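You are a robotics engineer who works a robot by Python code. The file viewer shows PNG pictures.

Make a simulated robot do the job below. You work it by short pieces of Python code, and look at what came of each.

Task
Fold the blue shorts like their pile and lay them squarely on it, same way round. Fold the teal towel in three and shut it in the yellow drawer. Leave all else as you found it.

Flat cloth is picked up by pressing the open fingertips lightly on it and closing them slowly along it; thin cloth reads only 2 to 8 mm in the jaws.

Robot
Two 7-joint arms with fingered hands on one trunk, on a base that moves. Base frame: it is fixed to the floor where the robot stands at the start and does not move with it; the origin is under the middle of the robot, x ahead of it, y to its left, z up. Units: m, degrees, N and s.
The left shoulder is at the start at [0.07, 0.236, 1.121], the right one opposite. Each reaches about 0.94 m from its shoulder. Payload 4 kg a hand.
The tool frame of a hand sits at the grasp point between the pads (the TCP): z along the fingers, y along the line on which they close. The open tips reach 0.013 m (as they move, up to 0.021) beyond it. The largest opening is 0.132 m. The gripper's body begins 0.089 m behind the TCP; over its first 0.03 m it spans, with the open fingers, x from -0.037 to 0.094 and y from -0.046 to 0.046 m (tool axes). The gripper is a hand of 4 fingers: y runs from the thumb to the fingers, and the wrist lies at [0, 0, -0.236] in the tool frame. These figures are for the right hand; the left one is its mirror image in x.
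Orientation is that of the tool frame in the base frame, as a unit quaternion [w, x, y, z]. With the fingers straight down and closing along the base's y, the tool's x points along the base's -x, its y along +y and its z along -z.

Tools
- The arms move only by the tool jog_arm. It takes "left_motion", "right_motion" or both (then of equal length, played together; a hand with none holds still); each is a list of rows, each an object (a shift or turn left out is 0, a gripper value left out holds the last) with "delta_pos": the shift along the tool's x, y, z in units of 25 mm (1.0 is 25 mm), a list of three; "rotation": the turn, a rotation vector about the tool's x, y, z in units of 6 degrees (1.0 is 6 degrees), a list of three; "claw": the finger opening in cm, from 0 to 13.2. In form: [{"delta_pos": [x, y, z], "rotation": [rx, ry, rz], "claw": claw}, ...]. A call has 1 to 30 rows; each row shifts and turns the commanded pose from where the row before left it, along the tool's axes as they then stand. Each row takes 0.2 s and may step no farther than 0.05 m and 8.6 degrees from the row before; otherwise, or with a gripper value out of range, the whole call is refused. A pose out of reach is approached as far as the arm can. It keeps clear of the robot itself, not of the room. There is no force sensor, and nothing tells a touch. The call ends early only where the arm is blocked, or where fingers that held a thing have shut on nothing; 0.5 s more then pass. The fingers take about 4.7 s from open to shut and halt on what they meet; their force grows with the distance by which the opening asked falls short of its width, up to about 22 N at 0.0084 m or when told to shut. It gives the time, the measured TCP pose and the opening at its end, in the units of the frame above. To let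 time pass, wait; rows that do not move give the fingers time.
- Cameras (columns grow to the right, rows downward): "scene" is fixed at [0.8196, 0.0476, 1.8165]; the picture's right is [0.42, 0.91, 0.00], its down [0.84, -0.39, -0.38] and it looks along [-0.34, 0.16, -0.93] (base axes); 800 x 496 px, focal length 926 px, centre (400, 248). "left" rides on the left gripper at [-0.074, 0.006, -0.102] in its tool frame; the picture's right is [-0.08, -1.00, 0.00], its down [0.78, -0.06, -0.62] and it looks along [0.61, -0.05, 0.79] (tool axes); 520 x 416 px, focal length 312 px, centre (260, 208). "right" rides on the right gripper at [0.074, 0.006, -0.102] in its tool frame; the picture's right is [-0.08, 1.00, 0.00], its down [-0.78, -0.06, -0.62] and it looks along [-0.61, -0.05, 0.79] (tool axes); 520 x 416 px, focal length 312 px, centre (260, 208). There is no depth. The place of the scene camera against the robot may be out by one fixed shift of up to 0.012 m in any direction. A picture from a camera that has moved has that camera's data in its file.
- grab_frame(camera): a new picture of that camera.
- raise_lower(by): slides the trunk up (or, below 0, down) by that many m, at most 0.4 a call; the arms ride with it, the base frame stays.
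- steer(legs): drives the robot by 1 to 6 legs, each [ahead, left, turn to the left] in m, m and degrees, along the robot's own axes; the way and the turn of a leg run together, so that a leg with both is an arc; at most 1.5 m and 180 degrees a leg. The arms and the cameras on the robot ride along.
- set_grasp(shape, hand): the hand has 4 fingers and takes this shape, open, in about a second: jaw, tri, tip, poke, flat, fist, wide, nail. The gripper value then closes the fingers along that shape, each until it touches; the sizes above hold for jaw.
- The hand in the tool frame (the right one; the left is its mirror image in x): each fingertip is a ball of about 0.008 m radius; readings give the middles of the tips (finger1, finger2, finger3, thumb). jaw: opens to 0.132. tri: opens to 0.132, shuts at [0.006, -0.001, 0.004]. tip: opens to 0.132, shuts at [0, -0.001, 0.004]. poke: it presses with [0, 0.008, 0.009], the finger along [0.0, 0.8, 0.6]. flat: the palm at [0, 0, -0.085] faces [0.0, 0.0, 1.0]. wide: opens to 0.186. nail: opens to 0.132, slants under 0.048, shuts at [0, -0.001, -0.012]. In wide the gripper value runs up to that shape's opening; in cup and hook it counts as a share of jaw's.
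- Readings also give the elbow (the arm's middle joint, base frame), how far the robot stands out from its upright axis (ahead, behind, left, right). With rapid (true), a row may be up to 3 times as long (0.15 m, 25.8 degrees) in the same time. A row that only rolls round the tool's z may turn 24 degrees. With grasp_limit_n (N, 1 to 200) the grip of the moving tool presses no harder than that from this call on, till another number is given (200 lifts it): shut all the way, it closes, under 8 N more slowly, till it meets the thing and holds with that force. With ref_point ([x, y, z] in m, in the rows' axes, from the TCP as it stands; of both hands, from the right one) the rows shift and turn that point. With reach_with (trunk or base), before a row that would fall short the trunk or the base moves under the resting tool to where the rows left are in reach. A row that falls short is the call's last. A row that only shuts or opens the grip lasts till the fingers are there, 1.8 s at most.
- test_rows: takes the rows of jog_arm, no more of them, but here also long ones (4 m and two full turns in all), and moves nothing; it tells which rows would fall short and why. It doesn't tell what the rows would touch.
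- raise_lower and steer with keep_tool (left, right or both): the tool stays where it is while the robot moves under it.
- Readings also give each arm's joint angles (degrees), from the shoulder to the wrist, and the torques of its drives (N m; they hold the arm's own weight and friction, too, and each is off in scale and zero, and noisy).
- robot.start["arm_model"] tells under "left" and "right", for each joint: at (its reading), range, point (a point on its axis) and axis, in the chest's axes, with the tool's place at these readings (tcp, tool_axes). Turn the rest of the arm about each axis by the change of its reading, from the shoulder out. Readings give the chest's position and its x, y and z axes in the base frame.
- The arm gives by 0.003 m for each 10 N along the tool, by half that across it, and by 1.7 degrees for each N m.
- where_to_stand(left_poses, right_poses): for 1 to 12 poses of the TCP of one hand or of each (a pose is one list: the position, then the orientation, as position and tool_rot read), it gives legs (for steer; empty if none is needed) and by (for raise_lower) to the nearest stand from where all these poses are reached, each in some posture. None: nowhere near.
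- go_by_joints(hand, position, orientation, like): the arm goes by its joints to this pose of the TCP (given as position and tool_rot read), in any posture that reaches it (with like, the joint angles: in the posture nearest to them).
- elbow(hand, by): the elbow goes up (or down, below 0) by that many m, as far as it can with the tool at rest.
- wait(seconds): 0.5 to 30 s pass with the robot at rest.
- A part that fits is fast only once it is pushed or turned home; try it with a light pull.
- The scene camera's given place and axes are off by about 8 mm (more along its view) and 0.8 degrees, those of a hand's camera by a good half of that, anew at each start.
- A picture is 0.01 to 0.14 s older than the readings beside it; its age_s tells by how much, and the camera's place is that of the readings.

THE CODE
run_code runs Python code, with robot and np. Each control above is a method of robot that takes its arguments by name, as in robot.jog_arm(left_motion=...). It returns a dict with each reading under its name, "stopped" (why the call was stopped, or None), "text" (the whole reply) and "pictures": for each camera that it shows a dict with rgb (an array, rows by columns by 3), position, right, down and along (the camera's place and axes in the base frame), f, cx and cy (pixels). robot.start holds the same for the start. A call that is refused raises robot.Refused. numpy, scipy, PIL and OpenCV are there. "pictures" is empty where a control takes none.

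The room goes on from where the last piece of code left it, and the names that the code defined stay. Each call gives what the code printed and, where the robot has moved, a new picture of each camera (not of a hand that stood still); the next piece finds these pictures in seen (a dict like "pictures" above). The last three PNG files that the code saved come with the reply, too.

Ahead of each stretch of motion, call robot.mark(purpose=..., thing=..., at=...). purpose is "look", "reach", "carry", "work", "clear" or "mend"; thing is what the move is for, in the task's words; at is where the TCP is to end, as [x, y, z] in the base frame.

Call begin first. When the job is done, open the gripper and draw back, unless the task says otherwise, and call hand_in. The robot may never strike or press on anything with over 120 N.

Request:
begin()

```text
The code runs in /workdir/runs/start0.
t: 0.0
left_position: [0.296, 0.3813, 0.8246]
left_tool_rot: [-0.004, -0.001, 1.0, -0.003]
left_opening: 0.1318
left_shape: jaw
left_fingertips: [[-0.0232, 0.0739, 0.0054], [0.0002, 0.0735, 0.0052], [0.0234, 0.0736, 0.0046], [-0.0002, -0.0756, 0.0035]]
left_joint angles: [6.0, 98.5, -6.3, 143.8, -83.1, 5.2, -126.7]
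left_joint torques: [7.89, 9.79, 5.36, -0.49, -0.04, -0.08, -0.15]
left_elbow: [0.0959, 0.58, 1.172]
right_position: [0.4149, -0.0107, 0.8289]
right_tool_rot: [0.003, 0.002, 1.0, 0.002]
right_opening: 0.1319
right_shape: jaw
right_fingertips: [[0.0237, 0.074, 0.0051], [-0.0005, 0.0744, 0.0048], [-0.0232, 0.0742, 0.0052], [-0.0003, -0.0753, 0.0038]]
right_joint angles: [109.0, 13.3, -106.5, 115.4, -71.2, 11.1, 101.6]
right_joint torques: [10.61, 0.26, 6.43, 0.69, 0.36, 0.28, 0.09]
right_elbow: [0.3988, -0.2861, 1.2249]
trunk travel left (down, up): [-0.6, 0.34]
robot x, y, heading: [0.0012, 0.0002, -0.0]
stands out: [0.47, 0.29, 0.66, 0.35]
chest position: [0.0029, 0.0017, 1.1209]
chest axes: [[1.0, 0.0, -0.0026], [0.0, 1.0, -0.0016], [0.0026, 0.0016, 1.0]]
at 0 s; pictures: scene, right, left
```

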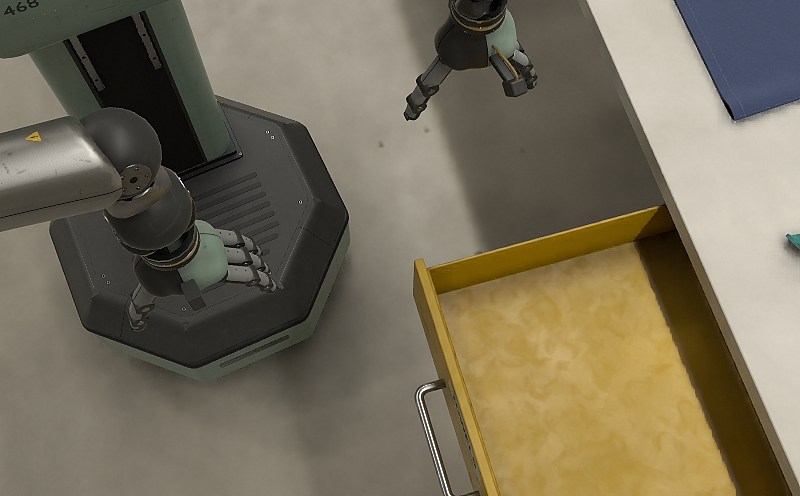

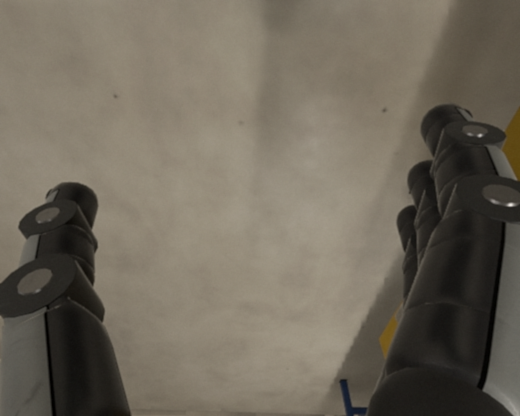

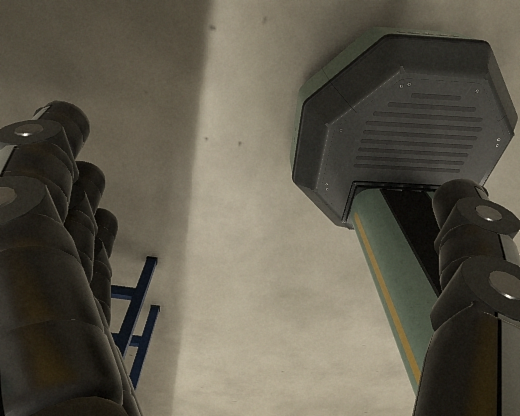

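```python
import json
s=robot.start
for k,v in s.items():
    if k in('pictures','text'): continue
    print(k, v)
for c,p in s['pictures'].items():
    print(c,{k:(v if k!='rgb' else v.shape) for k,v in p.items()})
from PIL import Image
Image.fromarray(s['pictures']['scene']['rgb']).resize((1600,992),Image.LANCZOS).save('scene0.png')
print([m for m in dir(robot) if not m.startswith('_')])
```

```text
stopped None
t 0.0
left_position [0.296, 0.3813, 0.8246]
left_tool_rot [-0.004, -0.001, 1.0, -0.003]
left_opening 0.1318
left_shape jaw
left_fingertips [[-0.0232, 0.0739, 0.0054], [0.0002, 0.0735, 0.0052], [0.0234, 0.0736, 0.0046], [-0.0002, -0.0756, 0.0035]]
left_joint angles [6.0, 98.5, -6.3, 143.8, -83.1, 5.2, -126.7]
left_joint torques [7.89, 9.79, 5.36, -0.49, -0.04, -0.08, -0.15]
left_elbow [0.0959, 0.58, 1.172]
right_position [0.4149, -0.0107, 0.8289]
right_tool_rot [0.003, 0.002, 1.0, 0.002]
right_opening 0.1319
right_shape jaw
right_fingertips [[0.0237, 0.074, 0.0051], [-0.0005, 0.0744, 0.0048], [-0.0232, 0.0742, 0.0052], [-0.0003, -0.0753, 0.0038]]
right_joint angles [109.0, 13.3, -106.5, 115.4, -71.2, 11.1, 101.6]
right_joint torques [10.61, 0.26, 6.43, 0.69, 0.36, 0.28, 0.09]
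right_elbow [0.3988, -0.2861, 1.2249]
trunk travel left (down, up) [-0.6, 0.34]
robot x, y, heading [0.0012, 0.0002, -0.0]
stands out [0.47, 0.29, 0.66, 0.35]
chest position [0.0029, 0.0017, 1.1209]
chest axes [[1.0, 0.0, -0.0026], [0.0, 1.0, -0.0016], [0.0026, 0.0016, 1.0]]
arm_model {'left': {'at': [6.02, 98.48, -6.3, 143.83, -83.05, 5.24, -126.72], 'range': [[-66.0, 170.0], [-23.0, 147.0], [-147.0, 147.0], [2.0, 144.0], [-84.0, 84.0], [-115.0, 115.0], [-172.0, 172.0]], 'point': [[0.067, 0.1605, 0.0007], [0.067, 0.2337, 0.0008], [0.0654, 0.3368, 0.0163], [0.0929, 0.5777, 0.0523], [0.2869, 0.3755, 0.0213], [0.2924, 0.3795, -0.0569], [0.2922, 0.3794, -0.1119]], 'axis': [[0.0, -1.0, -0.0016], [0.9942, -0.0002, 0.1075], [0.0159, -0.9888, -0.1483], [-0.0034, 0.1482, -0.9889], [-0.7978, -0.5967, -0.0867], [-0.599, 0.8008, -0.0002], [0.0036, 0.003, 1.0]], 'slides': [False, False, False, False, False, False, False], 'tcp': [0.2915, 0.3788, -0.2932], 'tool_axes': [[-1.0, -0.0012, 0.0036], [-0.0013, 1.0, -0.003], [-0.0036, -0.003, -1.0]]}, 'right': {'at': [109.01, 13.35, -106.5, 115.43, -71.16, 11.07, 101.55], 'range': [[-66.0, 170.0], [-23.0, 147.0], [-147.0, 147.0], [2.0, 144.0], [-84.0, 84.0], [-115.0, 115.0], [-172.0, 172.0]], 'point': [[0.067, -0.1641, 0.0002], [0.067, -0.2373, 0.0001], [0.1628, -0.2614, 0.0333], [0.3958, -0.2884, 0.1048], [0.3918, -0.0184, 0.0237], [0.4075, -0.0149, -0.0531], [0.4082, -0.0146, -0.1081]], 'axis': [[0.0, -1.0, -0.0016], [0.3283, 0.0015, -0.9446], [0.9191, -0.2313, 0.319], [-0.2529, 0.2748, 0.9277], [0.9598, 0.1918, 0.2048], [-0.1967, 0.9804, 0.004], [0.012, 0.0065, -0.9999]], 'slides': [False, False, False, False, False, False, False], 'tcp': [0.4104, -0.0134, -0.2894], 'tool_axes': [[-0.9999, 0.0037, -0.012], [0.0036, 1.0, 0.0065], [0.012,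 0.0065, -0.9999]]}}
scene {'position': array([0.8196, 0.0476, 1.8165]), 'right': array([0.4209, 0.9071, 0.    ]), 'down': array([ 0.84  , -0.3897, -0.3775]), 'along': array([-0.3424,  0.1589, -0.926 ]), 'f': 925.5, 'cx': 400.0, 'cy': 248.0, 'age_s': 0.043, 'rgb': (496, 800, 3)}
right {'position': array([ 0.3395, -0.005 ,  0.9297]), 'right': array([0.0815, 0.9967, 0.0047]), 'down': array([ 0.7803, -0.0668,  0.6217]), 'along': array([ 0.62  , -0.0471, -0.7832]), 'f': 312.2, 'cx': 260.0, 'cy': 208.0, 'age_s': 0.016, 'rgb': (416, 520, 3)}
left {'position': array([0.3705, 0.3882, 0.9253]), 'right': array([ 0.078 , -0.997 ,  0.0045]), 'down': array([-0.7794, -0.0581,  0.6239]), 'along': array([-0.6216, -0.0522, -0.7815]), 'f': 312.2, 'cx': 260.0, 'cy': 208.0, 'age_s': 0.051, 'rgb': (416, 520, 3)}
['Refused', 'start']
at 0 s; pictures: scene0.png
```

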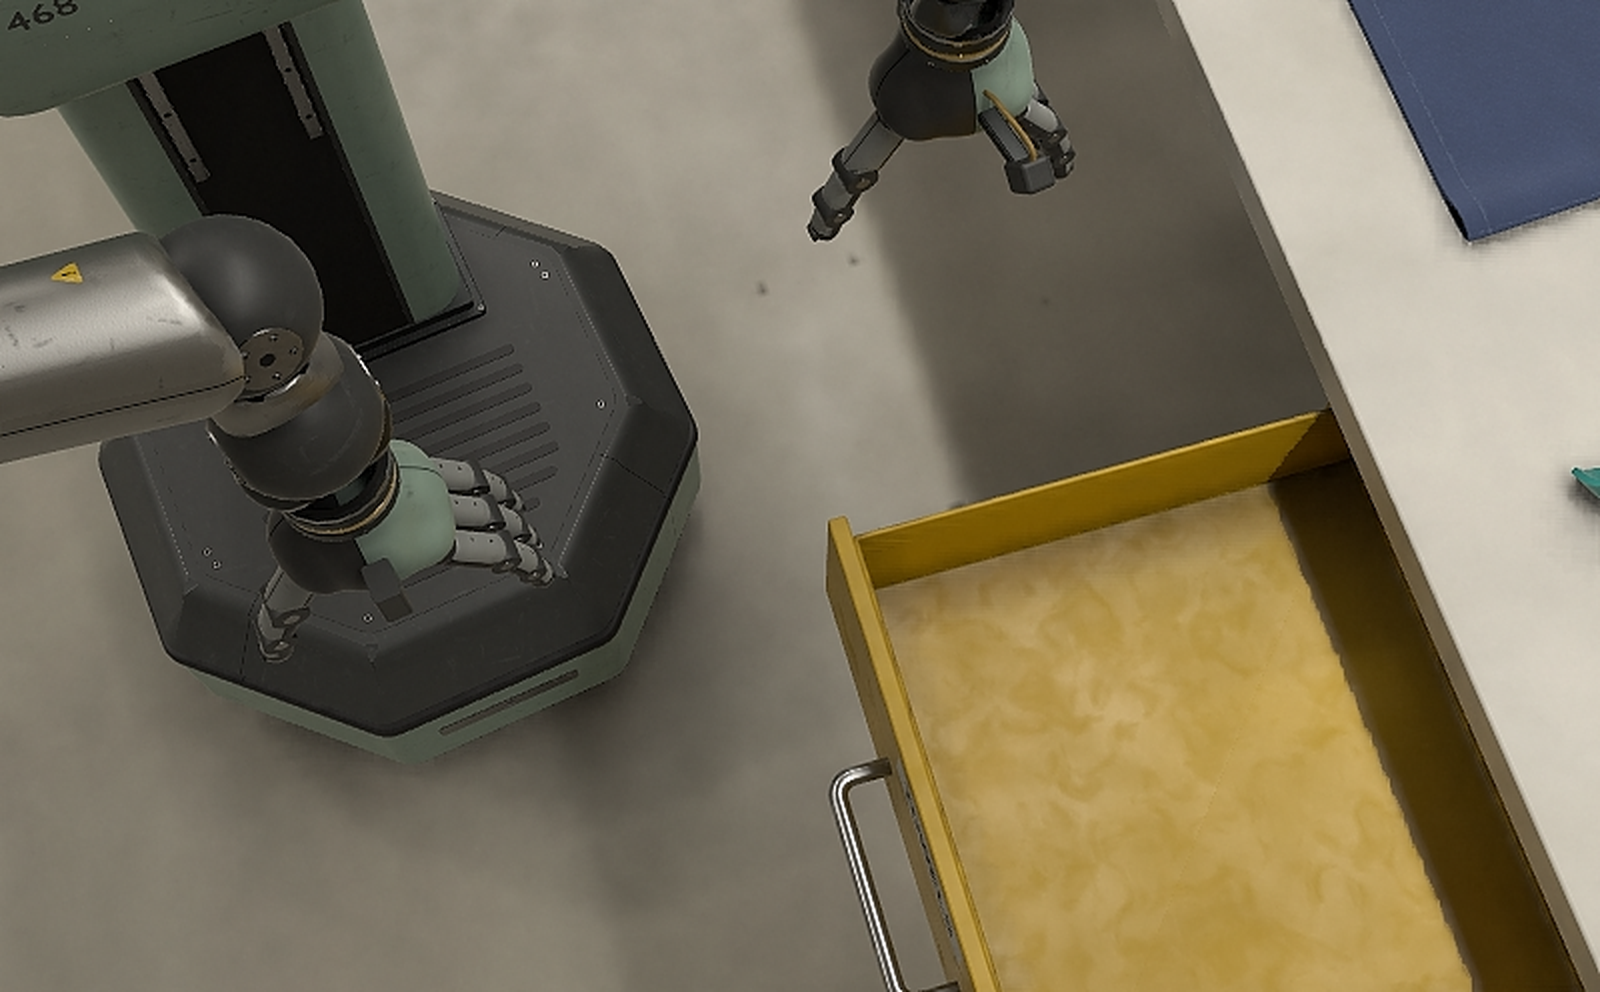

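```python
from scipy.spatial.transform import Rotation as Rot
import cv2, pickle
def ray(p,u,v):
    d=p['along']+p['right']*(u-p['cx'])/p['f']+p['down']*(v-p['cy'])/p['f']
    return d/np.linalg.norm(d)
def onz(p,u,v,z):
    d=ray(p,u,v); o=np.array(p['position']); return o+d*(z-o[2])/d[2]
def proj(p,X):
    X=np.asarray(X,float)-p['position']; z=X@p['along']
    return np.stack([p['cx']+p['f']*(X@p['right'])/z, p['cy']+p['f']*(X@p['down'])/z],-1)
def q2R(q): return Rot.from_quat([q[1],q[2],q[3],q[0]]).as_matrix()
def R2q(R):
    q=Rot.from_matrix(R).as_quat(); return [q[3],q[0],q[1],q[2]]
np.set_printoptions(precision=4,suppress=True)
S0=robot.start['pictures']['scene']
for z in (0.7,0.75,0.8,0.85,0.9):
    print(z,'edge',onz(S0,587,0,z),onz(S0,800,465,z),'blue',onz(S0,735,120,z),onz(S0,675,0,z),'teal',onz(S0,787,236,z))
for z in (0.55,0.6,0.65,0.7,0.75):
    print(z,'drawer front top',onz(S0,418,259,z),onz(S0,493,495,z),'side',onz(S0,430,268,z),onz(S0,664,206,z),'handle',onz(S0,420,392,z),onz(S0,450,492,z))
```

```text
0.7 edge [0.1666 0.6521 0.7   ] [0.8597 0.5534 0.7   ] blue [0.4283 0.739  0.7   ] [0.2207 0.7689 0.7   ] teal [0.6047 0.7061 0.7   ]
0.75 edge [0.1958 0.6251 0.75  ] [0.8579 0.5307 0.75  ] blue [0.4458 0.7081 0.75  ] [0.2476 0.7366 0.75  ] teal [0.6143 0.6766 0.75  ]
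0.8 edge [0.2251 0.598  0.8   ] [0.8561 0.5081 0.8   ] blue [0.4634 0.6771 0.8   ] [0.2744 0.7043 0.8   ] teal [0.6239 0.6471 0.8   ]
0.85 edge [0.2543 0.5709 0.85  ] [0.8543 0.4854 0.85  ] blue [0.4809 0.6462 0.85  ] [0.3012 0.672  0.85  ] teal [0.6336 0.6176 0.85  ]
0.9 edge [0.2835 0.5438 0.9   ] [0.8525 0.4628 0.9   ] blue [0.4984 0.6152 0.9   ] [0.328  0.6397 0.9   ] teal [0.6432 0.5881 0.9   ]
0.55 drawer front top [0.3783 0.2816 0.55  ] [0.7259 0.2277 0.55  ] side [0.3985 0.2915 0.55  ] [0.4567 0.6542 0.55  ] handle [0.559  0.1992 0.55  ] [0.6983 0.1775 0.55  ]
0.6 drawer front top [0.3957 0.2724 0.6   ] [0.7296 0.2206 0.6   ] side [0.4151 0.2819 0.6   ] [0.471  0.6303 0.6   ] handle [0.5693 0.1932 0.6   ] [0.7031 0.1723 0.6   ]
0.65 drawer front top [0.4131 0.2631 0.65  ] [0.7333 0.2135 0.65  ] side [0.4317 0.2722 0.65  ] [0.4853 0.6063 0.65  ] handle [0.5796 0.1872 0.65  ] [0.7079 0.1672 0.65  ]
0.7 drawer front top [0.4306 0.2539 0.7   ] [0.737  0.2064 0.7   ] side [0.4484 0.2626 0.7   ] [0.4996 0.5824 0.7   ] handle [0.5899 0.1812 0.7   ] [0.7127 0.1621 0.7   ]
0.75 drawer front top [0.448  0.2446 0.75  ] [0.7407 0.1993 0.75  ] side [0.465 0.253 0.75 ] [0.514  0.5584 0.75  ] handle [0.6002 0.1753 0.75  ] [0.7175 0.157  0.75  ]
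at 0 s; pictures: none, as the robot has not moved
```

```python
g=robot.grab_frame(camera='left')
print([k for k in g.keys()]); print(g['text'])
ST=dict(robot.start)
def upd(r):
    for k,v in r.items():
        if k not in('pictures','text'): ST[k]=v
    return r
def pose(h): return np.array(ST[h+'_position'],float), q2R(ST[h+'_tool_rot'])
def Rz(a): return Rot.from_euler('z',a,degrees=True).as_matrix()
def Rdown(xhead):
    # fingers down, tool x at heading xhead (deg)
    x=np.array([np.cos(np.radians(xhead)),np.sin(np.radians(xhead)),0]); z=np.array([0,0,-1.]); return np.stack([x,np.cross(z,x),z],1)
def rows_from(p0,R0,seq):
    rows=[];p,R=p0,R0
    for it in seq:
        p1,R1=it[0],it[1]
        row={'delta_pos':[float(a) for a in R.T@(p1-p)/0.025],'rotation':[float(a) for a in np.degrees(Rot.from_matrix(R.T@R1).as_rotvec())/6]}
        if len(it)>2 and it[2] is not None: row['claw']=float(it[2])
        rows.append(row);p,R=p1,R1
    return rows
def slerp(R0,R1,t): return R0@Rot.from_rotvec(Rot.from_matrix(R0.T@R1).as_rotvec()*t).as_matrix()
AM=robot.start['arm_model']
def fk(h,q,full=False):
    m=AM[h]; R=np.eye(3); t=np.zeros(3); pts=[]
    for i in range(7):
        a=np.array(m['axis'][i]);a/=np.linalg.norm(a);c=np.array(m['point'][i])
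        pts.append(R@c+t)
        Ri=Rot.from_rotvec(a*np.radians(q[i]-m['at'][i])).as_matrix()
        t=R@(c-Ri@c)+t; R=R@Ri
    p=R@np.array(m['tcp'])+t; Rt=R@np.array(m['tool_axes']).T
    return (p,Rt,np.array(pts)) if full else (p,Rt)
from scipy.optimize import least_squares
def ik(h,p,R,q0,w=0.0003):
    rg=np.array(AM[h]['range']); mid=rg.mean(1); half=(rg[:,1]-rg[:,0])/2
    def f(q):
        pp,RR=fk(h,q)
        return np.r_[(pp-p)*10,Rot.from_matrix(R.T@RR).as_rotvec()*3,0.02*((q-mid)/half)**3]
    r=least_squares(f,np.clip(q0,rg[:,0]+1,rg[:,1]-1),bounds=(rg[:,0],rg[:,1]))
    pp,RR=fk(h,r.x)
    return r.x,np.linalg.norm(pp-p),np.degrees(np.linalg.norm(Rot.from_matrix(R.T@RR).as_rotvec()))
for zz in (-0.1,-0.2,-0.3,-0.45):
  for xx in (0.35,0.5):
    q,e1,e2=ik('left',np.array([xx,0.2,zz]),Rdown(0),np.array([60,60,-60,100,-60,0,0.]))
    print('L',xx,zz,q.round(0),round(e1,4),round(e2,1),fk('left',q,True)[2][3])
    q,e1,e2=ik('right',np.array([xx,-0.2,zz]),Rdown(180),np.array([60,60,-60,100,-60,0,0.]))
    print('R',xx,zz,q.round(0),round(e1,4),round(e2,1),fk('right',q,True)[2][3])
```

```text
['stopped', 'text', 'taken', 'pictures']
taken
L 0.35 -0.1 [ 151.   45. -116.  136.  -75.   43.   86.] 0.0 0.0 [0.2054 0.4613 0.226 ]
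R 0.35 -0.1 [ 151.   45. -116.  135.  -74.   43.   87.] 0.0 0.0 [ 0.2071 -0.4624  0.2267]
L 0.5 -0.1 [ 144.   30. -130.  105.  -71.   42.   66.] 0.0 0.0 [0.2667 0.3851 0.2434]
R 0.5 -0.1 [ 144.   29. -130.  105.  -71.   42.   66.] 0.0 0.0 [ 0.2675 -0.3864  0.2435]
L 0.35 -0.2 [ 136.   47. -118.  142.  -70.   25.   92.] 0.0 0.0 [0.2558 0.4666 0.179 ]
R 0.35 -0.2 [ 136.   46. -118.  141.  -70.   25.   92.] 0.0 0.0 [ 0.258  -0.4673  0.1798]
L 0.5 -0.2 [ 130.   34. -126.  110.  -69.   27.   70.] 0.0 0.0 [0.3079 0.408  0.1833]
R 0.5 -0.2 [ 131.   34. -126.  110.  -68.   27.   71.] 0.0 0.0 [ 0.309  -0.4091  0.1834]
L 0.35 -0.3 [ 119.   45. -122.  141.  -68.    5.   91.] 0.0 0.0 [0.3057 0.4606 0.1157]
R 0.35 -0.3 [ 119.   44. -122.  141.  -68.    5.   92.] 0.0 0.0 [ 0.3082 -0.4608  0.1164]
L 0.5 -0.3 [ 115.   36. -123.  109.  -67.   14.   70.] 0.0 0.0 [0.3421 0.4165 0.1129]
R 0.5 -0.3 [ 115.   35. -123.  109.  -67.   14.   71.] 0.0 0.0 [ 0.3434 -0.4176  0.113 ]
L 0.35 -0.45 [  88.   45. -119.  127.  -66.  -19.   79.] 0.0 0.0 [ 0.3334  0.4577 -0.0222]
R 0.35 -0.45 [  88.   44. -119.  128.  -66.  -19.   80.] 0.0 0.0 [ 0.3363 -0.4579 -0.0221]
L 0.5 -0.45 [  90.   36. -116.   99.  -64.   -4.   62.] 0.0 0.0 [ 0.3652  0.4142 -0.0119]
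R 0.5 -0.45 [  90.   35. -116.   99.  -64.   -4.   63.] 0.0 0.0 [ 0.3668 -0.4153 -0.0121]
at 0 s; pictures: none, as the robot has not moved
```

```python
def smooth(t): return t*t*(3-2*t)
robot.mark(purpose='look',thing='table with shorts, pile and towel',at=[0.42,0.22,1.27])
upd(robot.raise_lower(by=0.25))
pl,Rl=pose('left');pr,Rr=pose('right')
N=30
tl=np.array([0.43,0.22,1.27]);tr=np.array([0.43,-0.22,1.27])
sl=[];sr=[]
def trap(t,a=0.15):
    v=1/(1-a)
    return v*t*t/(2*a) if t<a else (1-v*(1-t)**2/(2*a) if t>1-a else v*(t-a/2))
for i in range(1,N+1):
    s=trap(i/N)
    sl.append((pl+(tl-pl)*s, Rz(180*s)@slerp(Rl,Rdown(180),s)))
    sr.append((pr+(tr-pr)*s, slerp(Rr,Rdown(180),s)))
L=rows_from(pl,Rl,sl);Rr_=rows_from(pr,Rr,sr)
print(robot.test_rows(left_motion=L,right_motion=Rr_)['text'])
print(pl,pr)
```

```text
every row is in reach
left fingertips at the last pose, as now bent (base frame): [[0.405, 0.145, 1.267], [0.428, 0.145, 1.267], [0.451, 0.145, 1.268], [0.428, 0.295, 1.269]]
right fingertips at the last pose, as now bent (base frame): [[0.405, -0.148, 1.265], [0.428, -0.148, 1.265], [0.451, -0.148, 1.266], [0.428, -0.297, 1.266]]
[0.2963 0.3818 1.0737] [ 0.4149 -0.0104  1.0785]
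at 4 s; pictures: scene, right, left
```

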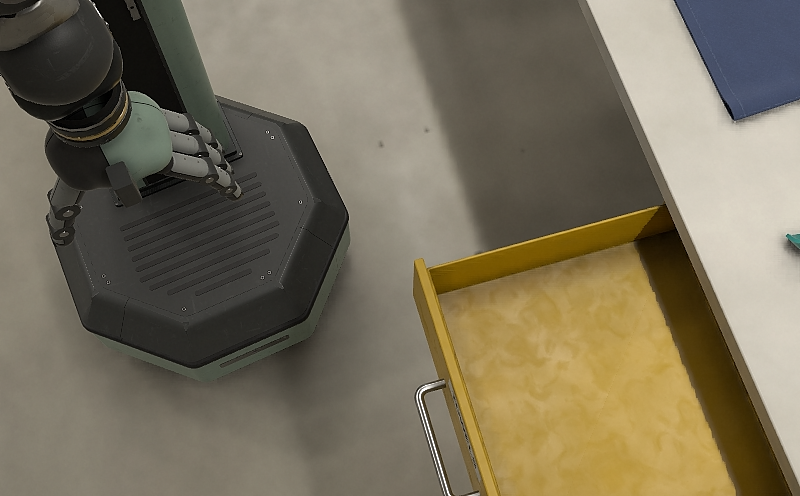

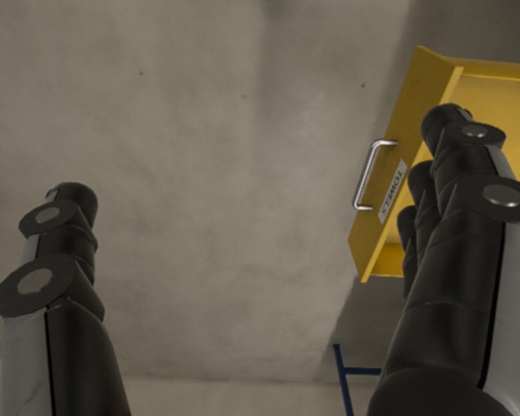

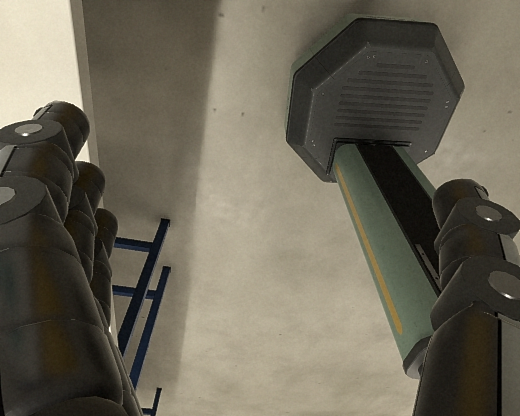

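```python
P={}
P['a']=dict(seen)
r=upd(robot.jog_arm(left_motion=L,right_motion=Rr_)); print(r['stopped'])
P['b']=r['pictures']
print({k:ST[k] for k in ('left_joint angles','right_joint angles','left_position','right_position','stands out')})
r=upd(robot.steer(legs=[[0,0,82]])); print(r['text'])
P['c']=r['pictures']
def show(p,name,k=2,rot=True):
    im=Image.fromarray(p['rgb']); im=im.resize((im.width*k,im.height*k),Image.LANCZOS)
    if rot: im=im.rotate(180)
    im.save(name)
print(r['pictures'].keys())
```

```text
None
{'left_joint angles': [-24.9, 142.7, 47.7, 122.3, -67.7, 42.3, 74.0], 'right_joint angles': [147.6, 42.2, -122.2, 121.9, -77.2, 38.9, 72.3], 'left_position': [0.4285, 0.2188, 1.2723], 'right_position': [0.4286, -0.2218, 1.2697], 'stands out': [0.48, 0.29, 0.51, 0.53]}
t: 14.5
left_position: [-0.1611, 0.4534, 1.2722]
left_tool_rot: [-0.001, 0.754, 0.657, -0.001]
left_opening: 0.1318
left_shape: jaw
left_fingertips: [[-0.0232, 0.0739, 0.0054], [0.0002, 0.0735, 0.0052], [0.0234, 0.0736, 0.0046], [-0.0002, -0.0756, 0.0035]]
left_joint angles: [-24.9, 142.6, 47.7, 122.3, -67.7, 42.3, 74.0]
left_joint torques: [14.22, 3.51, 4.6, -4.49, 0.0, -0.08, -0.12]
left_elbow: [-0.3959, 0.2659, 1.6259]
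right_position: [0.2757, 0.3952, 1.2702]
right_tool_rot: [0.001, -0.659, 0.752, 0.003]
right_opening: 0.1319
right_shape: jaw
right_fingertips: [[0.0237, 0.074, 0.0051], [-0.0005, 0.0744, 0.0048], [-0.0232, 0.0742, 0.0052], [-0.0003, -0.0753, 0.0038]]
right_joint angles: [147.6, 42.1, -122.1, 121.9, -77.2, 39.0, 72.4]
right_joint torques: [7.55, -3.72, 5.56, -1.97, 0.34, 0.24, 0.03]
right_elbow: [0.4759, 0.1699, 1.5949]
trunk travel left (down, up): [-0.85, 0.09]
robot x, y, heading: [0.003, -0.0011, 82.4]
stands out: [0.48, 0.29, 0.51, 0.53]
chest position: [-0.0001, 0.0038, 1.3709]
chest axes: [[0.1321, 0.9912, -0.0028], [-0.9912, 0.1321, -0.0005], [-0.0002, 0.0028, 1.0]]
dict_keys([])
at 14 s; pictures: scene, right, left
```

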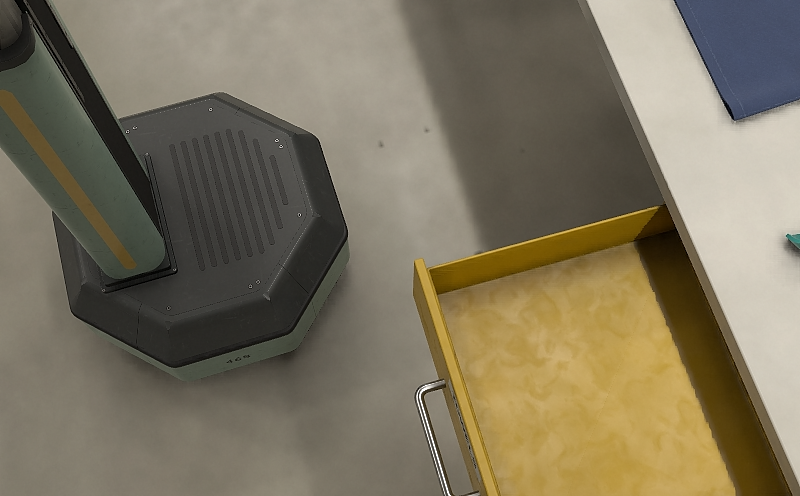

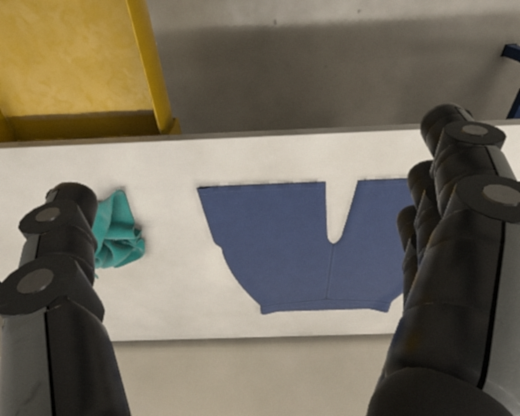

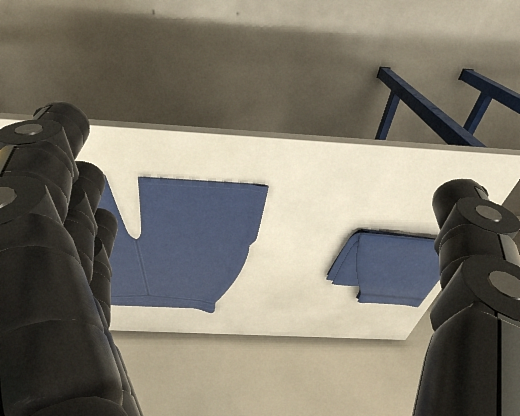

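```python
P['c']=dict(seen)
show(P['c']['left'],'l.png',3);show(P['c']['right'],'r.png',3)
def tri(obs):
    A=np.zeros((3,3));b=np.zeros(3)
    for p,u,v in obs:
        d=ray(p,u,v);M=np.eye(3)-np.outer(d,d);A+=M;b+=M@p['position']
    X=np.linalg.solve(A,b)
    return X,[ (proj(p,X)-[u,v]).round(1) for p,u,v in obs]
pl_,pr_=P['c']['left'],P['c']['right']
print(tri([(pr_,198,188),(S0,735,120)]))
print(tri([(pr_,333,243),(pl_,135,239)]))
print(tri([(pr_,357,180),(pl_,100,176)]))
print(tri([(pr_,387,311),(pl_,211,312)]))
print(tri([(pr_,122,189),(S0,787,236)]))
```

```text
(array([0.4688, 0.6689, 0.8165]), [array([-0.2, -0.8]), array([ 1.2, -0.8])])
(array([0.1922, 0.925 , 0.7885]), [array([-0.1, -1.3]), array([-0.1,  1.3])])
(array([0.1484, 0.6726, 0.8833]), [array([-0. , -0.8]), array([-0. ,  0.7])])
(array([0.0457, 1.2561, 0.7951]), [array([-0.2, -2. ]), array([-0.2,  1.9])])
(array([0.6278, 0.636 , 0.82  ]), [array([-0.1, -0.2]), array([ 0.5, -0.2])])
at 14 s; pictures: l.png, r.png
```

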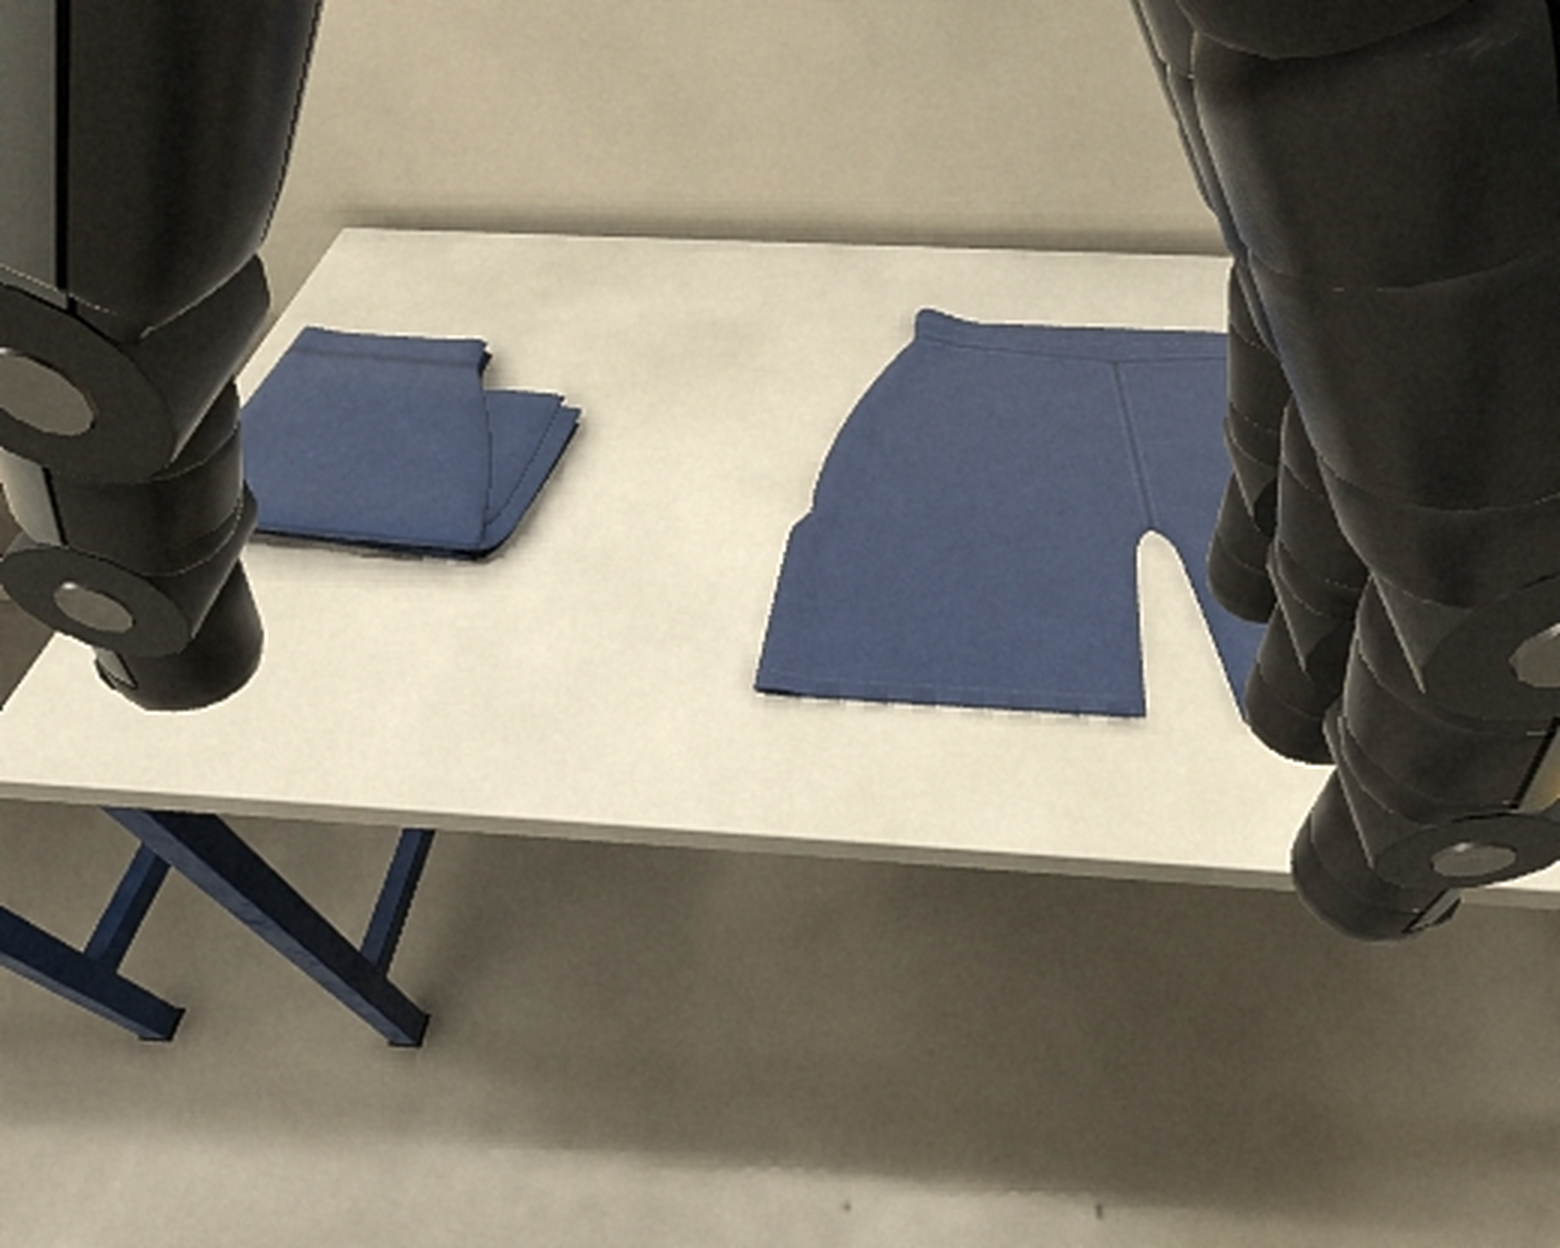

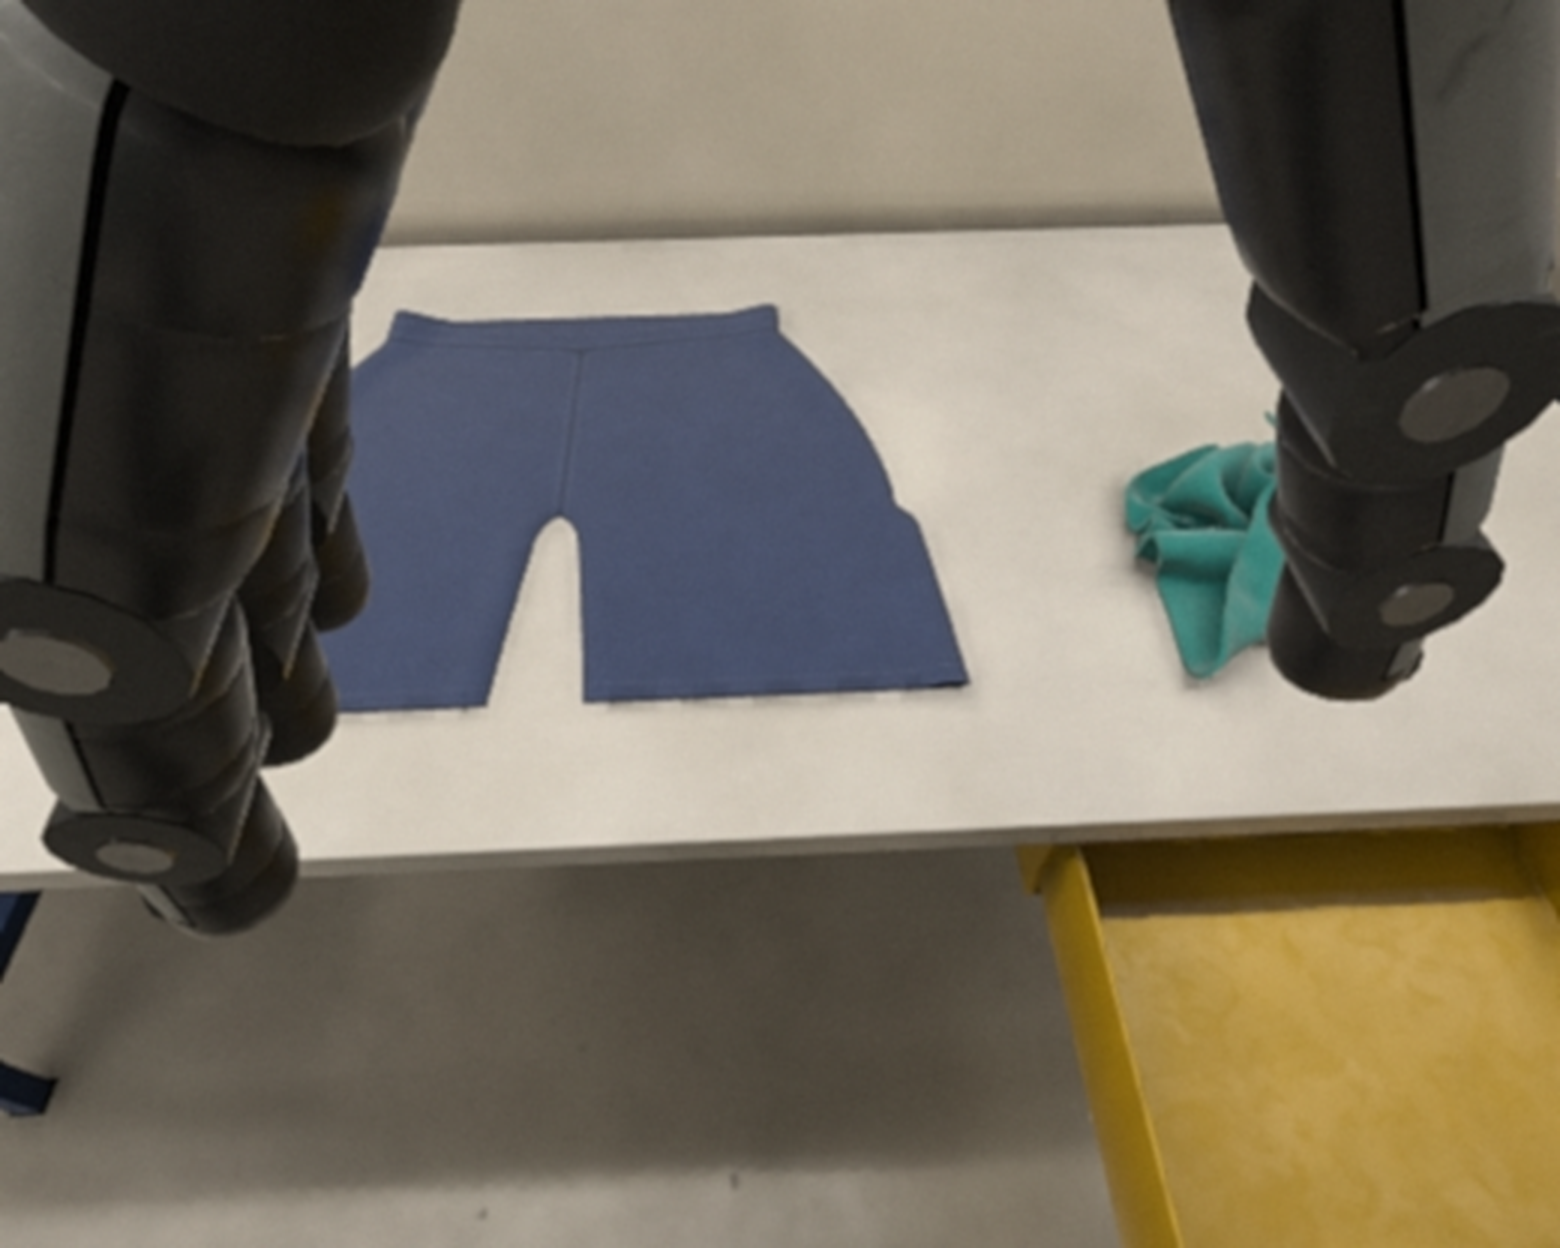

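```python
HD=82.0
EU=np.array([np.cos(np.radians(HD-90)),np.sin(np.radians(HD-90)),0]);EV=np.array([np.cos(np.radians(HD)),np.sin(np.radians(HD)),0]);EZ=np.array([0,0,1.])
def W(u,v,z): return u*EU+v*EV+z*EZ
def T(X): X=np.asarray(X); return np.stack([X@EU,X@EV,X[...,2]],-1)
def ortho(p,z,u0,u1,v0,v1,res=0.001,grid=0.05,name=None):
    us=np.arange(u0,u1,res);vs=np.arange(v1,v0,-res)
    U,V=np.meshgrid(us,vs)
    X=U[...,None]*EU+V[...,None]*EV+z*EZ
    px=proj(p,X).astype(np.float32)
    behind=((X-p['position'])@p['along'])<0.01
    px[behind]=-100
    im=cv2.remap(p['rgb'],px[...,0]-0.5,px[...,1]-0.5,cv2.INTER_CUBIC)
    if grid:
        ov=im.copy()
        for u in np.arange(np.ceil(u0/grid)*grid,u1,grid):
            x=int(round((u-u0)/res));cv2.line(ov,(x,0),(x,im.shape[0]),(255,0,0),1)
        for v in np.arange(np.ceil(v0/grid)*grid,v1,grid):
            y=int(round((v1-v)/res));cv2.line(ov,(0,y),(im.shape[1],y),(255,0,0),1)
        im=cv2.addWeighted(ov,0.25,im,0.75,0)
        for u in np.arange(np.ceil(u0/grid)*grid,u1,grid):
            x=int(round((u-u0)/res));cv2.putText(im,'%.2f'%u,(x-16,12),0,0.38,(255,0,0),1)
        for v in np.arange(np.ceil(v0/grid)*grid,v1,grid):
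            y=int(round((v1-v)/res));cv2.putText(im,'%.2f'%v,(0,y+4),0,0.38,(255,0,0),1)
    if name: Image.fromarray(im).save(name)
    return im
ortho(pl_,0.80,-1.0,0.3,0.55,1.55,name='ol.png');ortho(pr_,0.80,-0.3,1.0,0.3,1.55,name='or.png')
im=Image.fromarray(pl_['rgb']).crop((315,215,455,320)).resize((1400,1050),Image.BICUBIC).rotate(180);im.save('pile.png')
```

```text
at 14 s; pictures: ol.png, or.png, pile.png
```

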